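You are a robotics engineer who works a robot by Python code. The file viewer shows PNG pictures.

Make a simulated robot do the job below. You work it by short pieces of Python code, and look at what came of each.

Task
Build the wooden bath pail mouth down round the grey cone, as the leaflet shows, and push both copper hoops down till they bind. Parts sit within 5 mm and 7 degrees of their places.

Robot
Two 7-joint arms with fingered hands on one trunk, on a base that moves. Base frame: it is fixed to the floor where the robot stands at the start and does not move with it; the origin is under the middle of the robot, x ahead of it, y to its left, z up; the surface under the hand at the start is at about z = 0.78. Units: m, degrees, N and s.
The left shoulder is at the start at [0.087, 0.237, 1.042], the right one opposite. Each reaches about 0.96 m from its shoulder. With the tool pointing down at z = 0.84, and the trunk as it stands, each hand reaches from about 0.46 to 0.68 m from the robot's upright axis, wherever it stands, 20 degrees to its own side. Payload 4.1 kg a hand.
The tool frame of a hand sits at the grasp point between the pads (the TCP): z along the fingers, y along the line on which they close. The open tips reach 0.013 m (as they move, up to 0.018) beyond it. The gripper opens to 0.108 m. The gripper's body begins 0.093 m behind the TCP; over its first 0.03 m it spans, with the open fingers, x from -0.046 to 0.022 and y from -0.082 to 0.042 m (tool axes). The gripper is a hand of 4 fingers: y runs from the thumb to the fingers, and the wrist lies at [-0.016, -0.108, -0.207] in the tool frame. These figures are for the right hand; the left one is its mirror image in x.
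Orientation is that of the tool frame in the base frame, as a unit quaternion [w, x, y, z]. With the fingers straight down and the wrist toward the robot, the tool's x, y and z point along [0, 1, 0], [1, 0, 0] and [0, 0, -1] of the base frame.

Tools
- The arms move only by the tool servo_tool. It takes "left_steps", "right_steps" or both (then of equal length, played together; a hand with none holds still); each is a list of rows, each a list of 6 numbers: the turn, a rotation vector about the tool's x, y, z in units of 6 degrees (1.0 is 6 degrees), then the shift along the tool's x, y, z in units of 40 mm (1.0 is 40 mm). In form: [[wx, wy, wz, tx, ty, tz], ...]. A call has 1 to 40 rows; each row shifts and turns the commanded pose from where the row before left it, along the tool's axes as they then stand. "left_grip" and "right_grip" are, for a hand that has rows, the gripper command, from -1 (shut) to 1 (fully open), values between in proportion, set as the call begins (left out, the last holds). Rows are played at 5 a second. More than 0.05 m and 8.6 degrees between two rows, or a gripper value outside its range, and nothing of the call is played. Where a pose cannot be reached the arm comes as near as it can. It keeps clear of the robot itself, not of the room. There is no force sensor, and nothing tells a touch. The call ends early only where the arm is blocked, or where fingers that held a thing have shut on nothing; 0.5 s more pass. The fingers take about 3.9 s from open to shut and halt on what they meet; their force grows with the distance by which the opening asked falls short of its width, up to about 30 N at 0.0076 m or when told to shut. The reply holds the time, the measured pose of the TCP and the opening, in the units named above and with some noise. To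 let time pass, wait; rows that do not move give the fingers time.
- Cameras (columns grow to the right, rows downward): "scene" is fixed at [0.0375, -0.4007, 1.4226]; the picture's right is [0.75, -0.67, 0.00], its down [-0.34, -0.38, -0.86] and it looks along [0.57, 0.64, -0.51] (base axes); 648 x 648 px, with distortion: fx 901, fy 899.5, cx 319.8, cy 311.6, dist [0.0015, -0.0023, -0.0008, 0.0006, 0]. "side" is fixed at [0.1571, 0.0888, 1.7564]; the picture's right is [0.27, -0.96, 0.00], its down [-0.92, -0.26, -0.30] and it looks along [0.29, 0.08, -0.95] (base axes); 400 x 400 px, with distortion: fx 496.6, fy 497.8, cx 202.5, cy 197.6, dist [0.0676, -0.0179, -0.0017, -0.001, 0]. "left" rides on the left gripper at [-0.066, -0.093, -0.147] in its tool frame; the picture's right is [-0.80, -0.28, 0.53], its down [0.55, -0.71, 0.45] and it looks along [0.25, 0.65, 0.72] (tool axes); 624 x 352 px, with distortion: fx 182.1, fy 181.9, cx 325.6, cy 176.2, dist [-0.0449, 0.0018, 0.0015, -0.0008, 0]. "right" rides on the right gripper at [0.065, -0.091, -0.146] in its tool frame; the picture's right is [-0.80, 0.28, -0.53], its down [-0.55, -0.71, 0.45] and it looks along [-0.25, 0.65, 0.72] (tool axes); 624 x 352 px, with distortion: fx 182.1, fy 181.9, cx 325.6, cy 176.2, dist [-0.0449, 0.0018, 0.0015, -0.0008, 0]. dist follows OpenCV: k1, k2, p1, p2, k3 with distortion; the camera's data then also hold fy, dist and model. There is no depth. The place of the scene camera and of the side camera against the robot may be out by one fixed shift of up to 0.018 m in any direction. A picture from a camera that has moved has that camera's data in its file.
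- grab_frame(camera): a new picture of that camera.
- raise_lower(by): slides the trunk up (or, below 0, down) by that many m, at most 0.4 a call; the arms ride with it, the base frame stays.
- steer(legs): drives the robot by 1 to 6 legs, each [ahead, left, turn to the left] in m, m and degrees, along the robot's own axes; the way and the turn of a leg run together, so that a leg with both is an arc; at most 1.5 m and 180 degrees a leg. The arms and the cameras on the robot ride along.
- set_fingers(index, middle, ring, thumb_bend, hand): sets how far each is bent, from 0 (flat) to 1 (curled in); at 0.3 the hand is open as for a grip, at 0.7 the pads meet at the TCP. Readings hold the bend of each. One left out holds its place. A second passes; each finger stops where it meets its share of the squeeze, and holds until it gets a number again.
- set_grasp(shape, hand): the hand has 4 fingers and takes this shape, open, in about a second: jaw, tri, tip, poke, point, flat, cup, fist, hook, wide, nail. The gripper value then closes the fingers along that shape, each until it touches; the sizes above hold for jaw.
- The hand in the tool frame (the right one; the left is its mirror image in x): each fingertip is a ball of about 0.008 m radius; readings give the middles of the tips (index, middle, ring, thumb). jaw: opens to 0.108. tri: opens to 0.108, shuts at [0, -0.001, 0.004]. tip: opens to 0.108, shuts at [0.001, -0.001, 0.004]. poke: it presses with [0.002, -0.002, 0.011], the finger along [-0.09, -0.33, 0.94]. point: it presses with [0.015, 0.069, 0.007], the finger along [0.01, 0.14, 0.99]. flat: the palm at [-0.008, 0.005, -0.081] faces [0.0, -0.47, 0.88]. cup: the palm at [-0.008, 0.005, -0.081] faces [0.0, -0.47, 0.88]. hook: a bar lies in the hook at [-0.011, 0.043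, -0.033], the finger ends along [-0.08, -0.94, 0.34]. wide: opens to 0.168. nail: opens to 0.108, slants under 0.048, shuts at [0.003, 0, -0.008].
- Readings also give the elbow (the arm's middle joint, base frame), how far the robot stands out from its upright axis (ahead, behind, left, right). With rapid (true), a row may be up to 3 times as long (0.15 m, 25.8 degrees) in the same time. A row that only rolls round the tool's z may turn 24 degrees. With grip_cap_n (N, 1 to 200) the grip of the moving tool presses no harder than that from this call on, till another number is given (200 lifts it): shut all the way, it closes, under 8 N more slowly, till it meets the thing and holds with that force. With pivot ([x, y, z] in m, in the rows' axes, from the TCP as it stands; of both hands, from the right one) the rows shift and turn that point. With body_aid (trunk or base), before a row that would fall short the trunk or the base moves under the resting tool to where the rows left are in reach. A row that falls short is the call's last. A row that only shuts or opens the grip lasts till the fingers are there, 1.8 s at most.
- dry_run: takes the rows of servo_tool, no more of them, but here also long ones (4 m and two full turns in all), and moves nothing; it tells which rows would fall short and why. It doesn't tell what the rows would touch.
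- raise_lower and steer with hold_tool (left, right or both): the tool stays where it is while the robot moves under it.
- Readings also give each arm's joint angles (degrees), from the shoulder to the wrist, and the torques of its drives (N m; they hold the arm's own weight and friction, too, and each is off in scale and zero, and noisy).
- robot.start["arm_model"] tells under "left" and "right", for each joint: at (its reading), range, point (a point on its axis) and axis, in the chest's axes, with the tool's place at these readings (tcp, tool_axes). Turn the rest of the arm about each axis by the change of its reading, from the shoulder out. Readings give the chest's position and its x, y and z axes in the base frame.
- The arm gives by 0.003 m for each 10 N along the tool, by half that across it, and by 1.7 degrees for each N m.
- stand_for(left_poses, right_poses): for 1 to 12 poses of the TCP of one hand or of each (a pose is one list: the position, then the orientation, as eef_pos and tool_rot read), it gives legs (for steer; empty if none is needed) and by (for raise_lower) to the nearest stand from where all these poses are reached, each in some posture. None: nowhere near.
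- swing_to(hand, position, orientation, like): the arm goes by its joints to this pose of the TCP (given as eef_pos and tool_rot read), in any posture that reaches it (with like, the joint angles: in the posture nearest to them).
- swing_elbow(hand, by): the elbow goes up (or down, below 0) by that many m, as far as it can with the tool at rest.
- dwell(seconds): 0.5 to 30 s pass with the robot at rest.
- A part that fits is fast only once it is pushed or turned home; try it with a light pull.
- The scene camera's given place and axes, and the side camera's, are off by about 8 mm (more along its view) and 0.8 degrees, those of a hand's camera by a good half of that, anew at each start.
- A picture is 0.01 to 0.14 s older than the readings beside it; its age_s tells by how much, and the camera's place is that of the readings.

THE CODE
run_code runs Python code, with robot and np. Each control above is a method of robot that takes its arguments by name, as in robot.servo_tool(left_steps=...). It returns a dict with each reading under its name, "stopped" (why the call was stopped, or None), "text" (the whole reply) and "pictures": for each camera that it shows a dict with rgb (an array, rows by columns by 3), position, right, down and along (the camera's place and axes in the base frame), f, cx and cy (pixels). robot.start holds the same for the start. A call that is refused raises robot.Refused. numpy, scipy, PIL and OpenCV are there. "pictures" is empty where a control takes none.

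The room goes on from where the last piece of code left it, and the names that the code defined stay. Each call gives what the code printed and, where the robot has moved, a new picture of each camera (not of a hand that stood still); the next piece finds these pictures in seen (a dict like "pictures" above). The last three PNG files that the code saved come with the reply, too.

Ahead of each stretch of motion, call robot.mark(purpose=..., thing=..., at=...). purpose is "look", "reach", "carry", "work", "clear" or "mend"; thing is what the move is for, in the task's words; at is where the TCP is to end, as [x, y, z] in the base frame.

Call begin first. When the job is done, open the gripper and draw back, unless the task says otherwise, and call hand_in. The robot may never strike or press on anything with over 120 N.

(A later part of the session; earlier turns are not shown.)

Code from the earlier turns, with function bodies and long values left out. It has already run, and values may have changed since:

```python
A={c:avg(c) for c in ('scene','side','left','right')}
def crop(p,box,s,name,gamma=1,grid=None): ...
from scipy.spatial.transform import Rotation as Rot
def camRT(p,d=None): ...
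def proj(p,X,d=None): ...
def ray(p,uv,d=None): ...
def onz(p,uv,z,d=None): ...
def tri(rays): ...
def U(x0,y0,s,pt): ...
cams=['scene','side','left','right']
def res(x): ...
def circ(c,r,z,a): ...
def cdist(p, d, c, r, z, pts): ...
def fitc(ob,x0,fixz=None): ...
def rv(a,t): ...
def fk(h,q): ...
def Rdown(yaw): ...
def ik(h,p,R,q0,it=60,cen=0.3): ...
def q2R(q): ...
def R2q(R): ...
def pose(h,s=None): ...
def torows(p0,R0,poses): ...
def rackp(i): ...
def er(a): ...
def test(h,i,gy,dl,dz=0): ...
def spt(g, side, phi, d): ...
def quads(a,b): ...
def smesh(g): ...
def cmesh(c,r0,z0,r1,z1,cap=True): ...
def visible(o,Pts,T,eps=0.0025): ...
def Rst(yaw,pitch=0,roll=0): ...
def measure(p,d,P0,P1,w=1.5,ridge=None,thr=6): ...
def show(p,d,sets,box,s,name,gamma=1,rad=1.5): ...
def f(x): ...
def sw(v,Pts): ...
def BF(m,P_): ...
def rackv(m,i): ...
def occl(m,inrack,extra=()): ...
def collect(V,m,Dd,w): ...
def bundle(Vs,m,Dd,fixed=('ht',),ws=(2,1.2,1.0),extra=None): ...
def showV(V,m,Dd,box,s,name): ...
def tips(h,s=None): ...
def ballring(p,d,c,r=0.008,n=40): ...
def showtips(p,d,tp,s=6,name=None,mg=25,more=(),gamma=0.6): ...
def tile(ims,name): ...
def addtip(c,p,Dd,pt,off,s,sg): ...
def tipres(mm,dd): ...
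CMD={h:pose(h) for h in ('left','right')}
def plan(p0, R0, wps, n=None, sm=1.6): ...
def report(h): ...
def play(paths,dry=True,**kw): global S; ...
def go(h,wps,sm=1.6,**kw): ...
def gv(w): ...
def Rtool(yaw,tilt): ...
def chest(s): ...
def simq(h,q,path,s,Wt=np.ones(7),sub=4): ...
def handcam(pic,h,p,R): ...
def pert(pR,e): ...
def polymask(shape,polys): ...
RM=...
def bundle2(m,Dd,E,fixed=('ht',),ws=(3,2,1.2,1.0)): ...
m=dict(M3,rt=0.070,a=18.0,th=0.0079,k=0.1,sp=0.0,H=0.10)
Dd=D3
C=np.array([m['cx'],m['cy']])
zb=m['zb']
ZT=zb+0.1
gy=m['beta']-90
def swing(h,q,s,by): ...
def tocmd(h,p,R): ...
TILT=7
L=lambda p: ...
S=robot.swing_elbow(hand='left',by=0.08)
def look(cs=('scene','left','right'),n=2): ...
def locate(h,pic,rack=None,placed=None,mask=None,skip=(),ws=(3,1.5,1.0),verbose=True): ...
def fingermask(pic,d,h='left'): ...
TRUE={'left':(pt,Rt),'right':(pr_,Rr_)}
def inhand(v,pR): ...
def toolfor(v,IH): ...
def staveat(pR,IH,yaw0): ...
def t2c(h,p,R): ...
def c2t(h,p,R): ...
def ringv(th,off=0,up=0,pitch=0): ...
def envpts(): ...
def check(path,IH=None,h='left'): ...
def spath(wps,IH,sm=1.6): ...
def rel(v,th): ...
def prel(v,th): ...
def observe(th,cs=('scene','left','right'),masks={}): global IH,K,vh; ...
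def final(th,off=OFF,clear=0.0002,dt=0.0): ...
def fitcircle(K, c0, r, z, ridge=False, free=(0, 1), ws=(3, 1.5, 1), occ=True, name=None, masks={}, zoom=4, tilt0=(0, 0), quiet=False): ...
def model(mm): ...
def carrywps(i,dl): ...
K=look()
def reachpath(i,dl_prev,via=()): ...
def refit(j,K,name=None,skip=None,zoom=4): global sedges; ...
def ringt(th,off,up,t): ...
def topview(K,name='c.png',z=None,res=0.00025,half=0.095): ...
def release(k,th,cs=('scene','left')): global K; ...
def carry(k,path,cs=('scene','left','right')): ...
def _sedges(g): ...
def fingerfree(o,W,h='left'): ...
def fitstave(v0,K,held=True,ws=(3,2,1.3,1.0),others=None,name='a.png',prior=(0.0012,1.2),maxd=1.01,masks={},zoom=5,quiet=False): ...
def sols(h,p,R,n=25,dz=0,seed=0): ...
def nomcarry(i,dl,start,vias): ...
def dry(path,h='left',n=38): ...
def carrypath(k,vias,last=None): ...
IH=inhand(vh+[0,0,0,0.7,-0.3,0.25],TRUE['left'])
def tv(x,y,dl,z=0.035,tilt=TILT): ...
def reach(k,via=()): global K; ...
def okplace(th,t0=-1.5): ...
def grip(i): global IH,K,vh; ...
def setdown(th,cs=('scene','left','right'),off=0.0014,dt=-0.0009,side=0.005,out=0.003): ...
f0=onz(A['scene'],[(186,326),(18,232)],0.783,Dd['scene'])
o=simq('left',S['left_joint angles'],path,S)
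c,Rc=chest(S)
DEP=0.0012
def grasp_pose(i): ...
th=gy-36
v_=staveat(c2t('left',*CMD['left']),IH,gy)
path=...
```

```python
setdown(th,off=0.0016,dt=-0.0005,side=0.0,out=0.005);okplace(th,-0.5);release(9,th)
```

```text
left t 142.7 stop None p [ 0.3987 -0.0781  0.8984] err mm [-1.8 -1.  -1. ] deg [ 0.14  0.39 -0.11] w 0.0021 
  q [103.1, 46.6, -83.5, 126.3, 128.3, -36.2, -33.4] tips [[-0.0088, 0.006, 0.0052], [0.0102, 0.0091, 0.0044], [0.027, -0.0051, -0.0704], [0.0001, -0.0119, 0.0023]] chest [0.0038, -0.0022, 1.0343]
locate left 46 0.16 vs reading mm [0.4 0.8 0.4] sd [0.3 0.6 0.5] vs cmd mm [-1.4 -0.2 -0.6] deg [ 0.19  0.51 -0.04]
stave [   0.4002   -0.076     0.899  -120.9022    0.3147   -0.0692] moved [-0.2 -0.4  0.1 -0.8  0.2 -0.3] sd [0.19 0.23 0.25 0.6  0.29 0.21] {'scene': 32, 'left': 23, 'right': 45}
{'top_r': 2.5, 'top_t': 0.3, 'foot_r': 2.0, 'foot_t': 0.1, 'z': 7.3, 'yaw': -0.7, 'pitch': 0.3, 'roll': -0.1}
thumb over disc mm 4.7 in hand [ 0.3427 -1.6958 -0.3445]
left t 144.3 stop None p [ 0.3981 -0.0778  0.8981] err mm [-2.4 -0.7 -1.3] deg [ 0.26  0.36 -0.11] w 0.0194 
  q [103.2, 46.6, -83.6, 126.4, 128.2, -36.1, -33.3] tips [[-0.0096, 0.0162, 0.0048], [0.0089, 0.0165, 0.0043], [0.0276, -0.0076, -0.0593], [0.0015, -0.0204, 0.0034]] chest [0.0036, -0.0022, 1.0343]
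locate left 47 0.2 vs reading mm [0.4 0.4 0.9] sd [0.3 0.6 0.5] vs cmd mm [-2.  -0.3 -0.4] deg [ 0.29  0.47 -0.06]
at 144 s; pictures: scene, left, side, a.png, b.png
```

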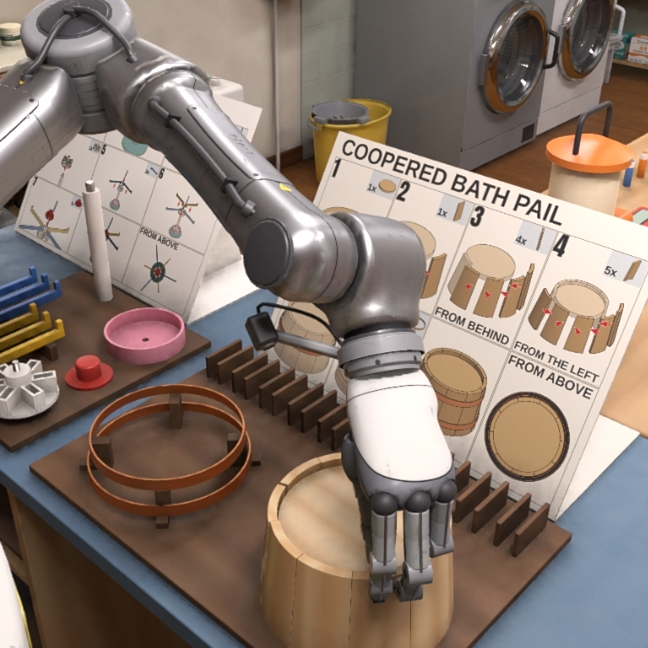

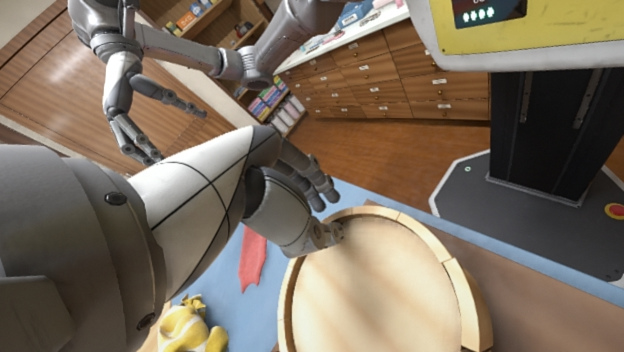

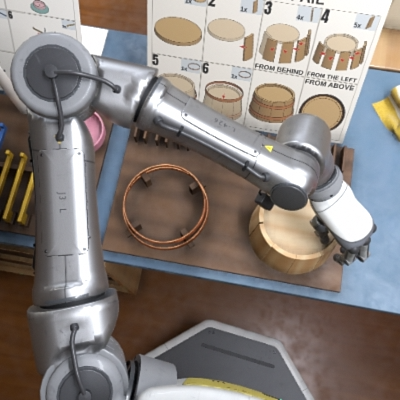

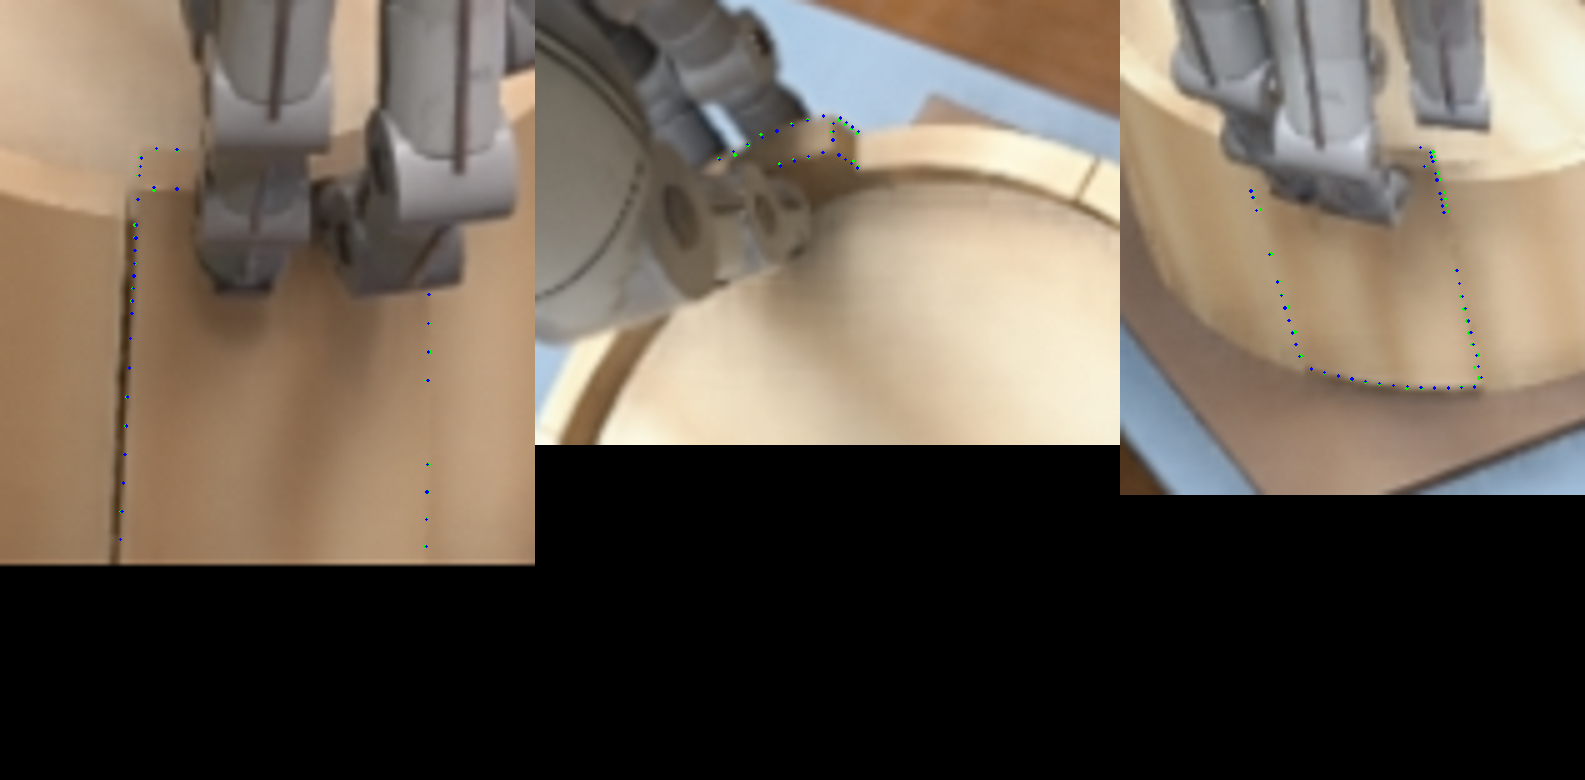

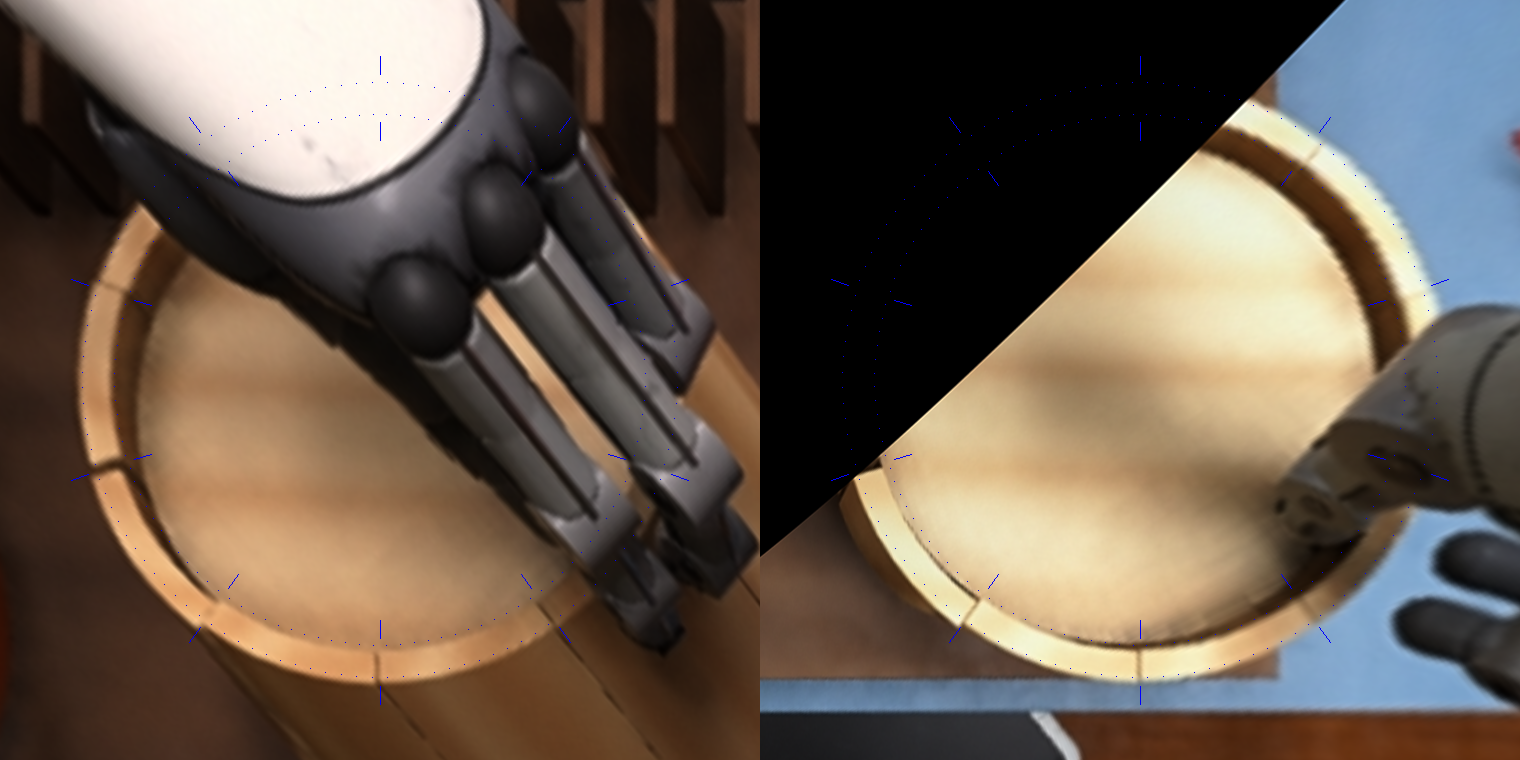

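```python
HC=np.array([m['lx'],m['ly']]);bt=m['beta']
# posts and feet of the hoop stand
for nm,pt,z in (('foot near out',(553,921),0.008),('foot left out',(58,550),0.008),('foot right out',(1142,530),0.008),('post near top out',(552,728),0.036),('post left in',(240,420),0.036),('post right in',(946,402),0.036),('post far in',(630,202),0.036)):
    e=onz(A['scene'],U(70,370,6,pt),zb+z,Dd['scene'])[0][:2]-HC;print(nm,np.hypot(*e).round(4),(np.degrees(np.arctan2(e[1],e[0]))-bt).round(1))
TP={'left':(np.array([-0.006,0.046,0.004]),np.array([0.004,-0.046,0.002])),'right':(np.array([0.006,0.046,0.004]),np.array([-0.004,-0.046,0.002]))}
def cradle(h,c,z,rho,tau,ax=0):
    a,b=TP[h];d=a-b;Ln=np.linalg.norm(d);d=d/Ln;zt=np.array([0,0,1.])-d[2]*d;zt/=np.linalg.norm(zt)
    o=er(bt+ax+(90 if h=='left' else -90));f=er(bt+ax);t=np.radians(tau);zw=-np.cos(t)*np.array([0,0,1.])-np.sin(t)*o
    R=np.c_[np.cross(f,zw),f,zw]@np.c_[np.cross(d,zt),d,zt].T
    return np.r_[c[0],c[1],z]+np.sqrt(rho**2-Ln**2/4)*o-R@((a+b)/2),R
def prog(h):
    k=lambda c,z,r,t:(*cradle(h,c,zb+z,r,t),0.035)
    return [k(HC,0.14,0.10,14),k(HC,0.015,0.092,14),k(HC,0.13,0.092,14),k(C,0.13,0.092,14),k(C,0.02,0.092,24),k(C,0.14,0.10,20),k(HC,0.14,0.10,14),k(HC,0.043,0.087,14),k(HC,0.13,0.087,14),k(C,0.13,0.087,14),k(C,0.074,0.087,14)]
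p0,R0=CMD['left'];up=plan(p0,R0,[(p0+[0,0,0.03],R0,0.015),(np.array([0.50,-0.02,0.96]),Rtool(-70,0),0.035)])
qL=simq('left',S['left_joint angles'],up,S)[-1][0]
for bx,by,bz in ((-0.15,0.1,0),(-0.2,0.1,0),(-0.2,0.1,0.12),(-0.25,0.1,0.05),(-0.2,0.0,0.1),(-0.15,0.1,0.2)):
    o=np.array([bx,by,bz]);s2=dict(S);s2['chest position']=np.array(S['chest position'])+o
    for h,q,st in (('left',qL,up[-1]),('right',S['right_joint angles'],CMD['right'])):
        path=plan(st[0]+o,st[1],prog(h));r=simq(h,q,path,s2,sub=2);Q=np.array([a[0] for a in r])[8:];El=np.array([a[1] for a in r])
        print(o,h,Q.min(0).round(),Q.max(0).round(),'elbow',El[El[:,2].argmin()].round(2),np.abs(np.diff(Q,axis=0)).max().round())
```

```text
foot near out 0.0945 -134.6
foot left out 0.0941 135.5
foot right out 0.0935 -46.3
post near top out 0.0805 -134.0
post left in 0.0597 136.0
post right in 0.0605 -45.4
post far in 0.0591 43.9
[-0.15  0.1   0.  ] left [ 112.   36. -142.  126.   25.  -53.  106.] [ 135.   80. -122.  141.   61.  -35.  158.] elbow [0.15 0.61 1.22] 9.0
[-0.15  0.1   0.  ] right [  37.   26.  -45.  106. -141.   76. -129.] [  73.   58.  -17.  119. -113.  105. -102.] elbow [ 0.14 -0.43  0.89] 6.0
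[-0.2  0.1  0. ] left [ 114.   33. -147.  117.   28.  -45.  110.] [ 138.   72. -125.  133.   64.  -26.  156.] elbow [0.23 0.4  1.22] 9.0
[-0.2  0.1  0. ] right [  41.   25.  -43.   98. -142.   75. -135.] [  72.   54.  -19.  115. -115.  102. -109.] elbow [ 0.12 -0.4   0.89] 5.0
[-0.2   0.1   0.12] left [  89.   32. -132.  112.   14.  -56.  115.] [ 113.   73. -117.  133.   46.  -36.  152.] elbow [0.26 0.42 1.2 ] 8.0
[-0.2   0.1   0.12] right [  32.   22.  -44.   96. -153.   64. -140.] [  59.   51.  -22.  119. -121.   98. -113.] elbow [ 0.2  -0.21  0.95] 6.0
[-0.25  0.1   0.05] left [ 106.   13. -147.   66.   27.  -38.   11.] [ 142.   64. -132.  126.  159.    6.  172.] elbow [0.18 0.46 1.23] 109.0
[-0.25  0.1   0.05] right [  41.   22.  -41.   89. -146.   69. -143.] [  68.   49.  -21.  112. -118.   98. -117.] elbow [ 0.08 -0.38  0.91] 5.0
[-0.2  0.   0.1] left [  98.   38. -146.   74.   15.  -48.    1.] [ 129.   82. -129.  128.  153.   10.  159.] elbow [0.23 0.38 1.24] 122.0
[-0.2  0.   0.1] right [  41.   11.  -49.   85. -154.   69. -128.] [  68.   49.  -24.  120. -118.  101. -107.] elbow [ 0.14 -0.44  0.94] 6.0
[-0.15  0.1   0.2 ] left [  71.   31. -123.  111.    2.  -70.  118.] [  95.   74. -110.  137.   33.  -45.  150.] elbow [0.3  0.44 1.18] 7.0
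[-0.15  0.1   0.2 ] right [  23.   20.  -47.  100. -162.   55. -137.] [  48.   52.  -20.  126. -122.   97. -111.] elbow [ 0.2  -0.22  0.97] 7.0
at 144 s; pictures: none, as the robot has not moved
```

```python
print(onz(K['left'],[(300,119),(400,122),(485,124)],0,Dd['left']))
O=np.array([-0.18,0.10,0]);s2=dict(S);s2['chest position']=np.array(S['chest position'])+O
for tgt,yw,tl in (([0.56,0.08,0.96],-60,-14),([0.58,0.12,0.96],-40,-14),([0.52,0.0,0.95],-75,-14)):
    up=plan(p0,R0,[(p0+[0,0,0.03],R0,0.015),(np.array(tgt),Rtool(yw,tl),0.035)])
    r=simq('left',S['left_joint angles'],up,S);qL=r[-1][0];print(tgt,qL.round(),max(a[0][5] for a in r))
    path=plan(up[-1][0]+O,up[-1][1],prog('left'));r=simq('left',qL,path,s2,sub=2);Q=np.array([a[0] for a in r]);El=np.array([a[1] for a in r])
    print(Q.min(0).round(),Q.max(0).round(),'elbow',El[El[:,2].argmin()].round(2),np.abs(np.diff(Q,axis=0)).max().round())
```

```text
[[-0.3567 -2.4998  0.    ]
 [-0.5055 -0.8834  0.    ]
 [-0.5732 -0.323   0.    ]]
[0.56, 0.08, 0.96] [ 125.   58. -109.  117.  117.  -44.   11.] -37.01703155685346
[ 107.   38. -131.  118.   31.  -54.   14.] [ 132.   80. -111.  136.  116.  -31.  150.] elbow [0.26 0.43 1.19] 13.0
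[0.58, 0.12, 0.96] [ 131.   59. -120.  118.  112.  -40.   30.] -33.814082201411935
[ 110.   37. -137.  119.   30.  -51.   33.] [ 137.   78. -120.  136.  110.  -31.  153.] elbow [0.25 0.42 1.21] 14.0
[0.52, 0.0, 0.95] [ 125.   49. -105.  118.  120.  -42.    5.] -37.03335556509044
[ 108.   37. -135.  119.   30.  -52.    7.] [ 136.   79. -106.  136.  119.  -24.  152.] elbow [0.26 0.42 1.2 ] 13.0
at 144 s; pictures: none, as the robot has not moved
```

```python
robot.mark(purpose='clear',thing='tenth stave',at=[0.56,0.08,0.96])
go('left',[(p0+[0,0,0.03],R0,0.015),(np.array([0.56,0.08,0.96]),Rtool(-60,-14),0.035)])
K=look(cams,3);TRUE['left']=locate('left',K['left']);TRUE['right']=locate('right',K['right'])
topview({c:K[c] for c in('scene','side')},'b.png');crop(K['right'],(60,30,230,160),6,'a.png');KRING=K
```

```text
left t 147.2 stop None p [0.5587 0.0803 0.9569] err mm [-1.3  0.3 -3.1] deg [0.25 0.11 0.14] w 0.0143 
  q [126.6, 57.4, -110.8, 117.8, 117.4, -42.9, 11.9] tips [[-0.0096, 0.0162, 0.0048], [0.0089, 0.0165, 0.0043], [0.0276, -0.0076, -0.0593], [0.0005, -0.0171, 0.0043]] chest [0.0037, -0.0017, 1.0346]
locate left 171 0.09 vs reading mm [-0.  -1.4  1.3] sd [0.2 0.4 0.3] vs cmd mm [-1.3 -1.1 -1.8] deg [0.16 0.26 0.26]
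locate right 191 0.1 vs reading mm [-0.6 -0.   0.1] sd [0.7 0.7 0.7] vs cmd mm [-0.9  0.1 -2.1] deg [ 0.27  0.02 -0.12]
at 147 s; pictures: scene, left, side, b.png, a.png
```

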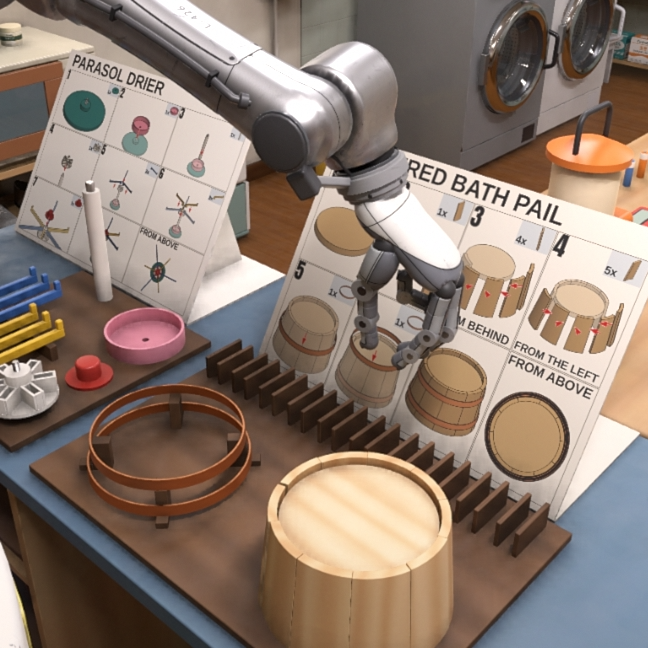

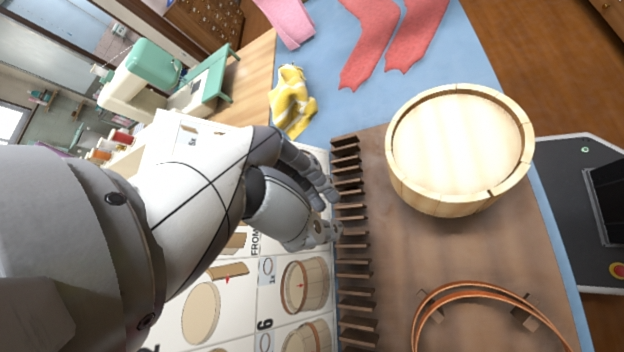

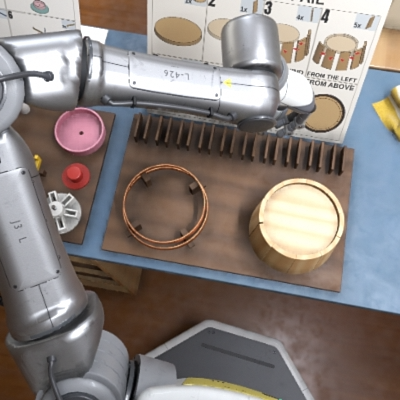

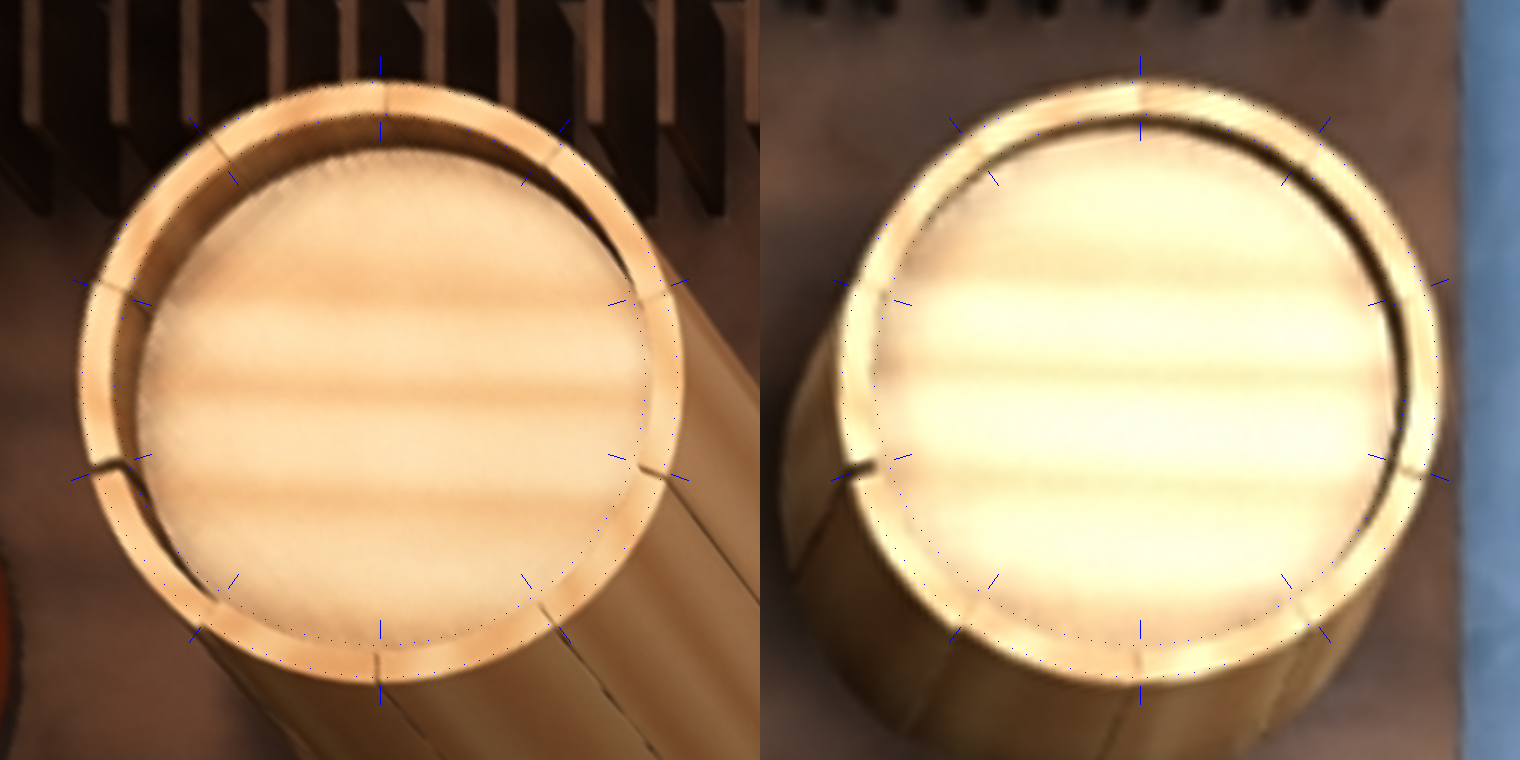

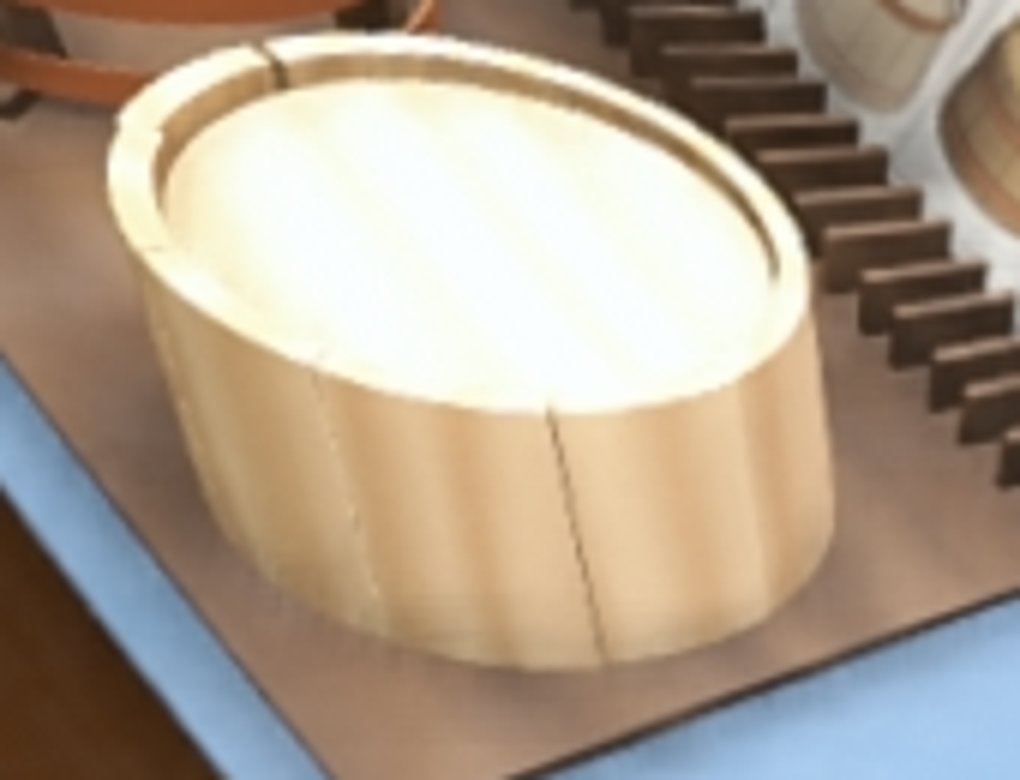

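```python
robot.mark(purpose='reach',thing='large copper hoop',at=L(cradle('left',HC,zb+0.015,0.092,14)[0]))
Sb=S
S=robot.steer(legs=[[-0.18,0.10,0]]);print(S['stopped'],S['robot x, y, heading'])
S=robot.set_grasp(shape='tip',hand='left')
S=robot.set_grasp(shape='tip',hand='right');print(S['text'])
K=look(cams)
for c in('scene','side'): print(c,K[c]['position'],K[c]['along'])
```

```text
None [-0.1763, 0.0993, -0.2]
clock: 151.2
left_eef_pos: [0.38, 0.1775, 0.9577]
left_tool_rot: [-0.12, 0.959, 0.254, -0.031]
left_width: 0.1056
left_shape: tip
left_bend: [0.3, 0.93, 0.95, 0.31]
left_fingertips: [[-0.0001, 0.061, 0.0033], [0.0098, -0.0042, -0.0503], [0.0276, -0.0076, -0.0593], [0.0068, -0.0613, 0.0024]]
left_joint angles: [126.7, 57.4, -110.8, 117.9, 117.3, -42.8, 12.0]
left_joint torques: [18.17, 2.06, 6.64, -3.06, -1.04, 0.53, -0.01]
left_elbow: [0.1669, 0.4921, 1.3035]
right_eef_pos: [0.2808, -0.2814, 1.0175]
right_tool_rot: [-0.001, 0.541, 0.841, 0.002]
right_width: 0.104
right_shape: tip
right_bend: [0.31, 0.9, 0.93, 0.31]
right_fingertips: [[0.0013, 0.0603, 0.0033], [-0.0104, -0.0042, -0.0457], [-0.0268, -0.0083, -0.0573], [-0.0073, -0.0605, 0.0026]]
right_joint angles: [28.7, 75.6, 18.6, 112.2, -88.6, 100.1, -172.2]
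right_joint torques: [11.85, 15.62, 6.15, -0.71, 0.45, -0.75, 0.42]
right_elbow: [0.0184, -0.4983, 0.9867]
trunk travel left (down, up): [-0.541, 0.399]
robot x, y, heading: [-0.1762, 0.0992, -0.2]
stands out: [0.629, 0.289, 0.469, 0.68]
chest position: [-0.176, 0.1002, 1.0337]
chest axes: [[1.0, -0.0047, -0.0034], [0.0047, 1.0, 0.0013], [0.0034, -0.0013, 1.0]]
scene [ 0.0375 -0.4007  1.4226] [ 0.5711  0.6413 -0.5124]
side [0.1571 0.0888 1.7564] [ 0.2929  0.0819 -0.9526]
at 151 s; pictures: scene, right, left, side
```

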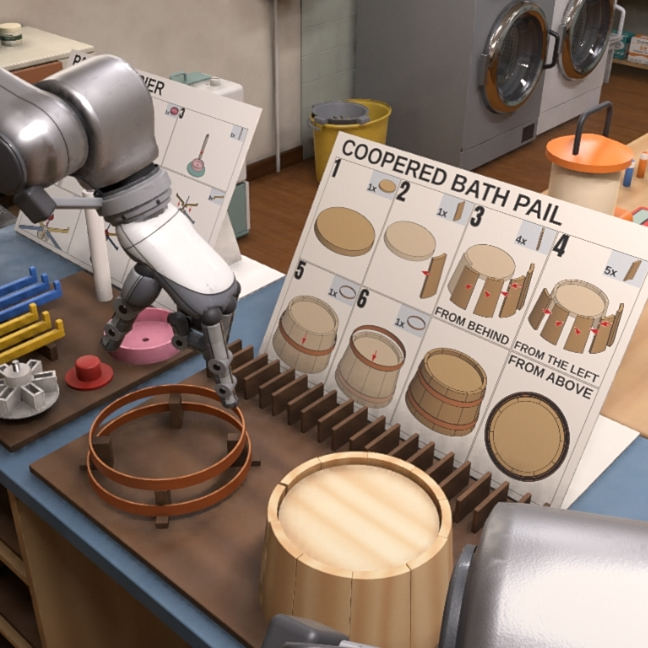

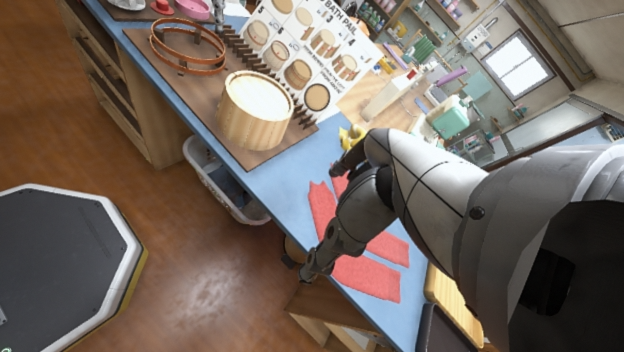

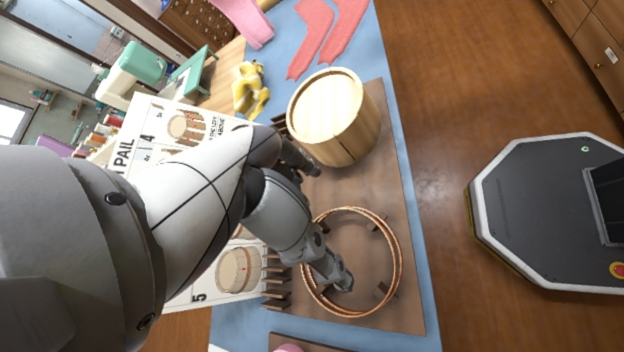

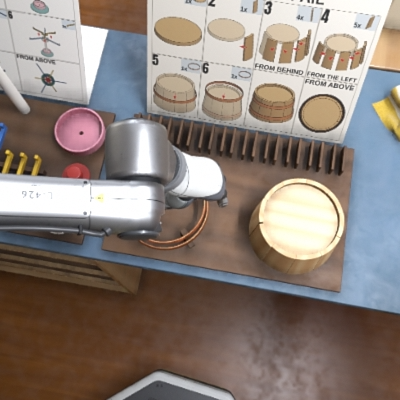

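```python
c0,Rc0=chest(Sb);c1,Rc1=chest(S);dy=np.degrees(Rot.from_matrix(Rc1@Rc0.T).as_rotvec()[2]);Rz=rv([0,0,1],dy);print(dy)
for h in CMD:
    p,R=CMD[h];pn=Rz@(p-c0)+c1;pn[2]=p[2];CMD[h]=(pn,Rz@R);report(h)
LM2=polymask((352,624),[[(0,140),(130,160),(250,118),(300,135),(335,175),(325,225),(360,290),(345,300),(290,270),(240,240),(160,320),(150,352),(0,352)]])
RM2=polymask((352,624),[[(651-x,y) for x,y in [(0,140),(130,160),(250,118),(300,135),(335,175),(325,225),(360,290),(345,300),(290,270),(240,240),(160,320),(150,352),(0,352)]]])
MK={'left':LM2,'right':RM2|RM}
for h in CMD: TRUE[h]=locate(h,K[h],ws=(4,2.5,1.5,1))
TP={'left':(np.array([-0.0004,0.046,0.004]),np.array([0.004,-0.046,0.0025])),'right':(np.array([0.001,0.046,0.004]),np.array([-0.004,-0.046,0.0025]))}
def handspheres(h):
    s=1 if h=='right' else -1;a,b=TP[h];o=[]
    for u in np.linspace(0.2,1,6): o+=[(*(a+(np.array([s*0.012,0.032,-0.075])-a)*u+[0,0.012*np.sin(np.pi*u),0]),0.010),(*(b+(np.array([s*0.006,-0.04,-0.085])-b)*u),0.009+0.009*u)]
    o+=[(s*x,y,z,r) for x,y,z,r in((-0.01,0.03,-0.025,0.011),(-0.032,0.028,-0.03,0.011),(-0.038,0.025,-0.07,0.013),(-0.025,0.0,-0.1,0.027),(0.0,0,-0.1,0.024),(-0.014,-0.035,-0.118,0.037),(-0.016,-0.065,-0.15,0.04),(-0.016,-0.108,-0.207,0.075),(0.065,-0.095,-0.152,0.026))]
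    return np.array(o)
def pailclear(Pw,r):
    rho=np.hypot(*(Pw[:,:2]-C).T);z=Pw[:,2]-zb;dr=rho-(0.085-0.1*np.clip(z,0,0.1));dz=z-0.1
    return np.where((dr>0)&(dz>0),np.hypot(dr,dz),np.maximum(dr,dz))-r
def hoopclear(Pw,r,c=None,R_=0.079,z0=0.036,z1=0.048):
    c=HC if c is None else c;rho=np.hypot(*(Pw[:,:2]-c).T);z=Pw[:,2]-zb
    return np.hypot(np.maximum(np.abs(rho-R_)-0.001,0),np.maximum(np.maximum(z0-z,z-z1),0))-r
def check2(paths,small=True):
    W={}
    for h,path in paths.items():
        sp=np.vstack([handspheres(h),np.c_[np.array(TP[h]),[0.008,0.008]]]);W[h]=[(sp[:,:3]@R.T+p,sp[:,3]) for p,R in [c2t(h,*a) for a in path]]
        o=simq(h,S[h+'_joint angles'],path,S,sub=2);Q=np.array([a[0] for a in o]);El=np.array([a[1] for a in o])
        print(h,len(path),'pail',[int(pailclear(*w).min()*1e3) for w in W[h]]);
        if small: print('  small hoop',[int(hoopclear(*w).min()*1e3) for w in W[h]])
        print('  board',min((w[0][:,2]-w[1]).min() for w in W[h])-zb,'elbow',El[El[:,2].argmin()].round(2),Q.min(0).round(),Q.max(0).round(),np.abs(np.diff(Q,axis=0)).max().round() if len(Q)>1 else 0)
    print('hands apart',min((np.linalg.norm(a[0][:,None]-b[0][None],axis=2)-a[1][:,None]-b[1][None]).min() for a,b in zip(W['left'],W['right'])))
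TAU=14
wl=[(*t2c('left',np.array([0.41,0.29,0.945]),Rtool(-25,-10)),0.03),(*t2c('left',*cradle('left',HC,zb+0.11,0.104,TAU)),0.03),(*t2c('left',*cradle('left',HC,zb+0.07,0.102,TAU)),0.02)]
wr=[(*t2c('right',*cradle('right',HC+[-0.005,-0.02],zb+0.15,0.104,TAU)),0.036),(*t2c('right',*cradle('right',HC,zb+0.07,0.102,TAU)),0.022)]
n=max(len(plan(*CMD['left'],wl)),len(plan(*CMD['right'],wr)))
paths={'left':plan(*CMD['left'],wl,n),'right':plan(*CMD['right'],wr,n)};check2(paths)
nxt={h:paths[h]+[t2c(h,*cradle(h,c,zb+z,0.091,t)) for c,z,t in((HC,0.015,14),(HC,0.125,14),(C,0.125,14),(C,0.07,18),(C,0.02,24))] for h in paths}
check2({h:nxt[h][-5:] for h in nxt})
print(robot.dry_run(**{h+'_steps':torows(*CMD[h],nxt[h]) for h in nxt})['text'])
```

```text
-0.26929614554103765
left t 151.2 stop None p [0.38   0.1775 0.9577] err mm [-0.7 -1.8 -2.3] deg [ 0.25  0.05 -0.07] w 0.1056 
  q [126.7, 57.4, -110.8, 117.9, 117.3, -42.8, 12.0] tips [[-0.0001, 0.061, 0.0033], [0.0098, -0.0042, -0.0503], [0.0276, -0.0076, -0.0593], [0.0068, -0.0613, 0.0024]] chest [-0.176, 0.1002, 1.0337]
right t 151.2 stop None p [ 0.2808 -0.2814  1.0175] err mm [ 2.3 -1.2 -2.5] deg [ 0.25 -0.03 -0.24] w 0.104 
  q [28.7, 75.6, 18.6, 112.2, -88.6, 100.1, -172.2] tips [[0.0013, 0.0603, 0.0033], [-0.0104, -0.0042, -0.0457], [-0.0268, -0.0083, -0.0573], [-0.0073, -0.0605, 0.0026]] chest [-0.176, 0.1002, 1.0337]
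locate left 203 0.1 vs reading mm [-0.5  0.9 -0.3] sd [0.3 0.3 0.3] vs cmd mm [-1.2 -0.9 -2.6] deg [0.07 0.07 0.12]
locate right 332 0.1 vs reading mm [-0.8 -0.1  0.2] sd [0.8 0.6 0.7] vs cmd mm [ 1.5 -1.3 -2.3] deg [ 0.34  0.11 -0.06]
left 18 pail [91, 101, 116, 134, 153, 174, 193, 208, 218, 227, 237, 248, 257, 264, 266, 264, 262, 261]
  small hoop [95, 93, 93, 96, 100, 98, 91, 85, 79, 73, 68, 64, 60, 55, 45, 33, 25, 23]
  board 0.06200000000000483 elbow [0.1  0.62 1.22] [ 115.   58. -135.  117.   39.  -43.   12.] [ 134.   81. -111.  136.  117.  -33.  117.] 10.0
right 18 pail [215, 188, 158, 131, 106, 88, 78, 73, 67, 61, 55, 57, 66, 58, 45, 38, 38, 35]
  small hoop [445, 416, 384, 352, 320, 288, 258, 228, 199, 171, 146, 123, 105, 86, 65, 45, 28, 23]
  board 0.06200000000001005 elbow [ 0.27 -0.22  0.94] [  32.   27.  -40.  103. -137.   95. -170.] [  72.   76.   15.  119.  -89.  102. -111.] 7.0
hands apart 0.06581977541214959
left 5 pail [228, 254, 21, 4, 0]
  small hoop [1, 69, 107, 62, 28]
  board 0.007000000000000006 elbow [0.17 0.6  1.15] [  98.   40. -138.  122.   32.  -49.  104.] [ 129.   77. -121.  136.   61.    3.  153.] 42.0
right 5 pail [27, 70, 21, 5, 0]
  small hoop [1, 69, 259, 249, 248]
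  board 0.007000000000000006 elbow [ 0.26 -0.29  0.98] [  51.   34.  -56.  100. -138.   56. -127.] [  83.   67.  -44.  112. -107.   87.  -92.] 33.0
hands apart 0.040767430574349936
every row is in reach
left fingertips at the last pose, as now bent (base frame): [[0.489, 0.074, 0.812], [0.421, 0.094, 0.856], [0.414, 0.113, 0.859], [0.368, 0.062, 0.81]]
right fingertips at the last pose, as now bent (base frame): [[0.503, -0.084, 0.813], [0.44, -0.117, 0.855], [0.437, -0.137, 0.858], [0.382, -0.097, 0.813]]
at 151 s; pictures: scene, side
```

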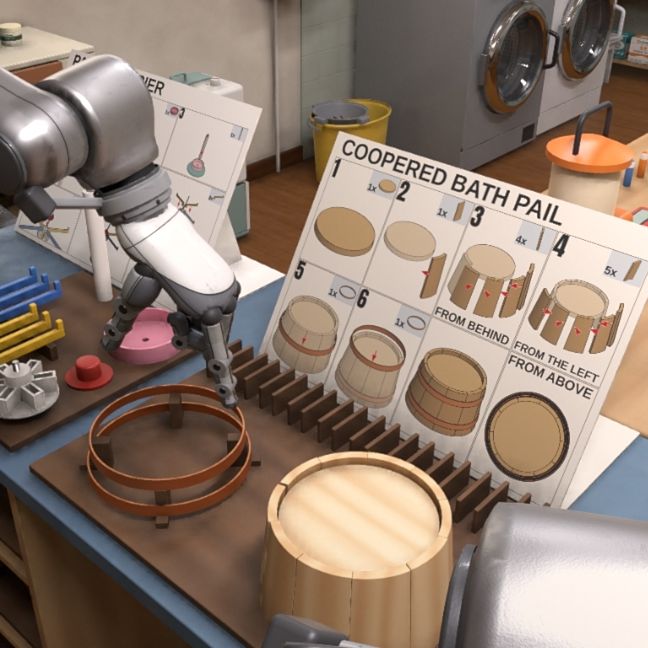

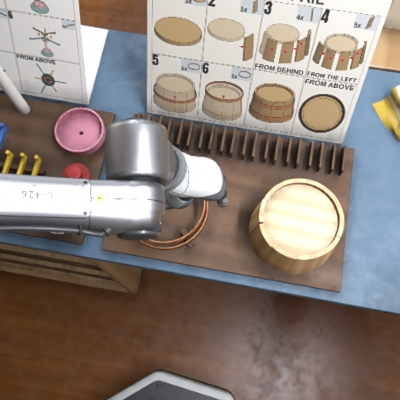

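```python
TAU=19
wl=[(*t2c('left',np.array([0.41,0.29,0.945]),Rtool(-25,-10)),0.03),(*t2c('left',*cradle('left',HC,zb+0.11,0.104,TAU)),0.03),(*t2c('left',*cradle('left',HC,zb+0.06,0.102,TAU)),0.02)]
wr=[(*t2c('right',*cradle('right',HC+[-0.005,-0.02],zb+0.15,0.104,TAU)),0.036),(*t2c('right',*cradle('right',HC,zb+0.06,0.102,TAU)),0.022)]
n=max(len(plan(*CMD['left'],wl)),len(plan(*CMD['right'],wr)))
paths={'left':plan(*CMD['left'],wl,n),'right':plan(*CMD['right'],wr,n)};check2(paths)
play(paths,left_grip=gv(0.076),right_grip=gv(0.076),grip_cap_n=200)
print(S['left_elbow'],S['right_elbow'],S['left_joint torques'],S['right_joint torques'])
K=look(cams)
for h in CMD: TRUE[h]=locate(h,K[h],ws=(4,2.5,1.5,1))
```

```text
left 18 pail [92, 102, 119, 139, 160, 182, 200, 212, 222, 232, 242, 252, 261, 266, 266, 263, 262, 261]
  small hoop [95, 93, 93, 97, 100, 96, 89, 83, 77, 72, 67, 62, 59, 51, 39, 26, 19, 17]
  board 0.05200000000000293 elbow [0.1  0.64 1.2 ] [ 109.   58. -135.  117.   34.  -43.   12.] [ 133.   84. -111.  135.  117.  -32.  120.] 10.0
right 18 pail [214, 187, 156, 128, 104, 86, 77, 72, 66, 59, 54, 60, 60, 48, 36, 33, 25, 22]
  small hoop [444, 415, 381, 348, 316, 284, 252, 221, 192, 164, 139, 117, 99, 79, 58, 37, 21, 17]
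  board 0.051999999999995494 elbow [ 0.26 -0.24  0.92] [  32.   28.  -39.  105. -136.   91. -170.] [  69.   76.   15.  118.  -89.  100. -111.] 7.0
hands apart 0.09507784506338074
left t 155.9 stop None p [0.4015 0.3319 0.8571] err mm [-1.2  0.8 -0.8] deg [0.15 0.06 0.26] w 0.0758 
  q [101.6, 83.8, -118.3, 136.3, 36.5, -43.0, 116.0] tips [[0.0003, 0.0458, 0.0039], [0.0094, -0.0042, -0.0508], [0.0276, -0.0076, -0.0593], [0.0045, -0.0454, 0.0033]] chest [-0.1743, 0.1038, 1.0343]
right t 155.9 stop None p [0.4207 0.1512 0.8572] err mm [ 2.5 -0.2 -0.3] deg [ 0.29  0.02 -0.35] w 0.0764 
  q [63.9, 30.2, -40.5, 105.5, -135.0, 89.4, -108.1] tips [[0.0007, 0.046, 0.0039], [-0.0101, -0.0043, -0.0507], [-0.0272, -0.0084, -0.0596], [-0.0048, -0.0444, 0.0029]] chest [-0.1743, 0.1038, 1.0343]
[0.0939, 0.6525, 1.1785] [0.2597, -0.2408, 0.9266] [15.53, 0.72, 7.06, 1.08, -1.16, 0.0, 0.01] [22.44, 4.11, 8.8, 1.8, 0.12, -0.66, 0.38]
locate left 227 0.11 vs reading mm [ 0.3 -0.9  0.1] sd [0.2 0.1 0.3] vs cmd mm [-0.9 -0.1 -0.7] deg [0.06 0.06 0.29]
locate right 256 0.1 vs reading mm [-1.5  0.6  1.1] sd [0.2 0.1 0.3] vs cmd mm [0.9 0.3 0.7] deg [ 0.2   0.08 -0.33]
at 156 s; pictures: scene, right, left, side
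```

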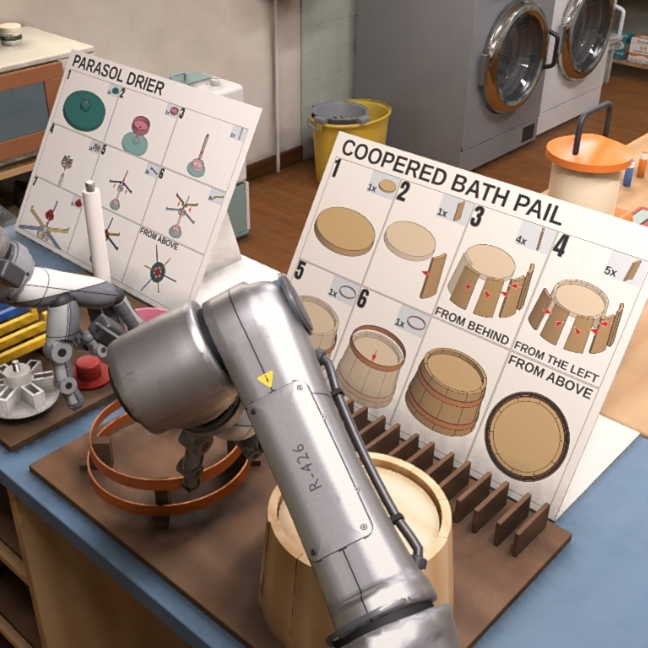

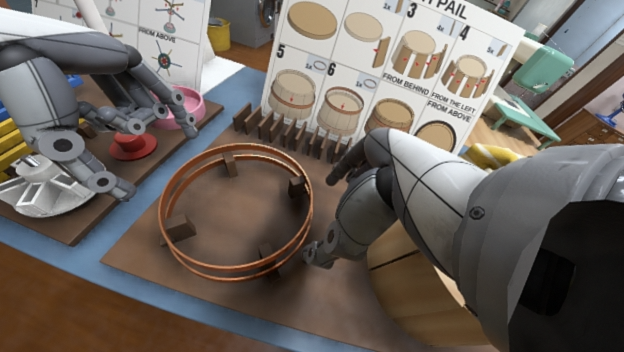

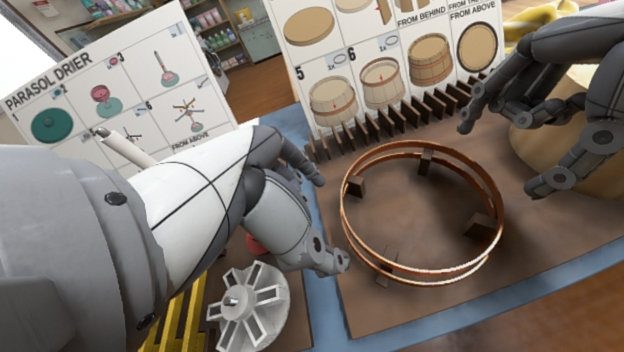

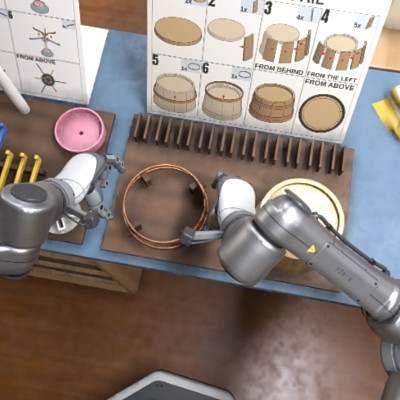

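```python
def settp():
    for h in TP: TP[h]=(np.array(S[h+'_fingertips'][0]),np.array(S[h+'_fingertips'][3]))
settp()
def ttips(h): return np.array(S[h+'_fingertips'])[[0,3]]@TRUE[h][1].T+TRUE[h][0]
def tipviews(zoom=5):
    for h,o,nm in(('left','right','a.png'),('right','left','b.png')):
        tile([showtips(K[c],Dd[c],ttips(h),zoom+(2 if c=='side' else 0),mg=22) for c in (o,'scene','side')],nm)
tipviews()
for h in TP:
    t_=ttips(h);print(h,np.hypot(*(t_[:,:2]-HC).T),t_[:,2]-zb,np.degrees(np.arctan2(*(t_[:,:2]-HC).T[::-1]))-bt)
```

```text
left [0.1035 0.1024] [0.0618 0.061 ] [ 63.5196 116.1724]
right [0.1008 0.1004] [0.0631 0.0624] [ -63.0598 -116.5563]
at 156 s; pictures: a.png, b.png
```

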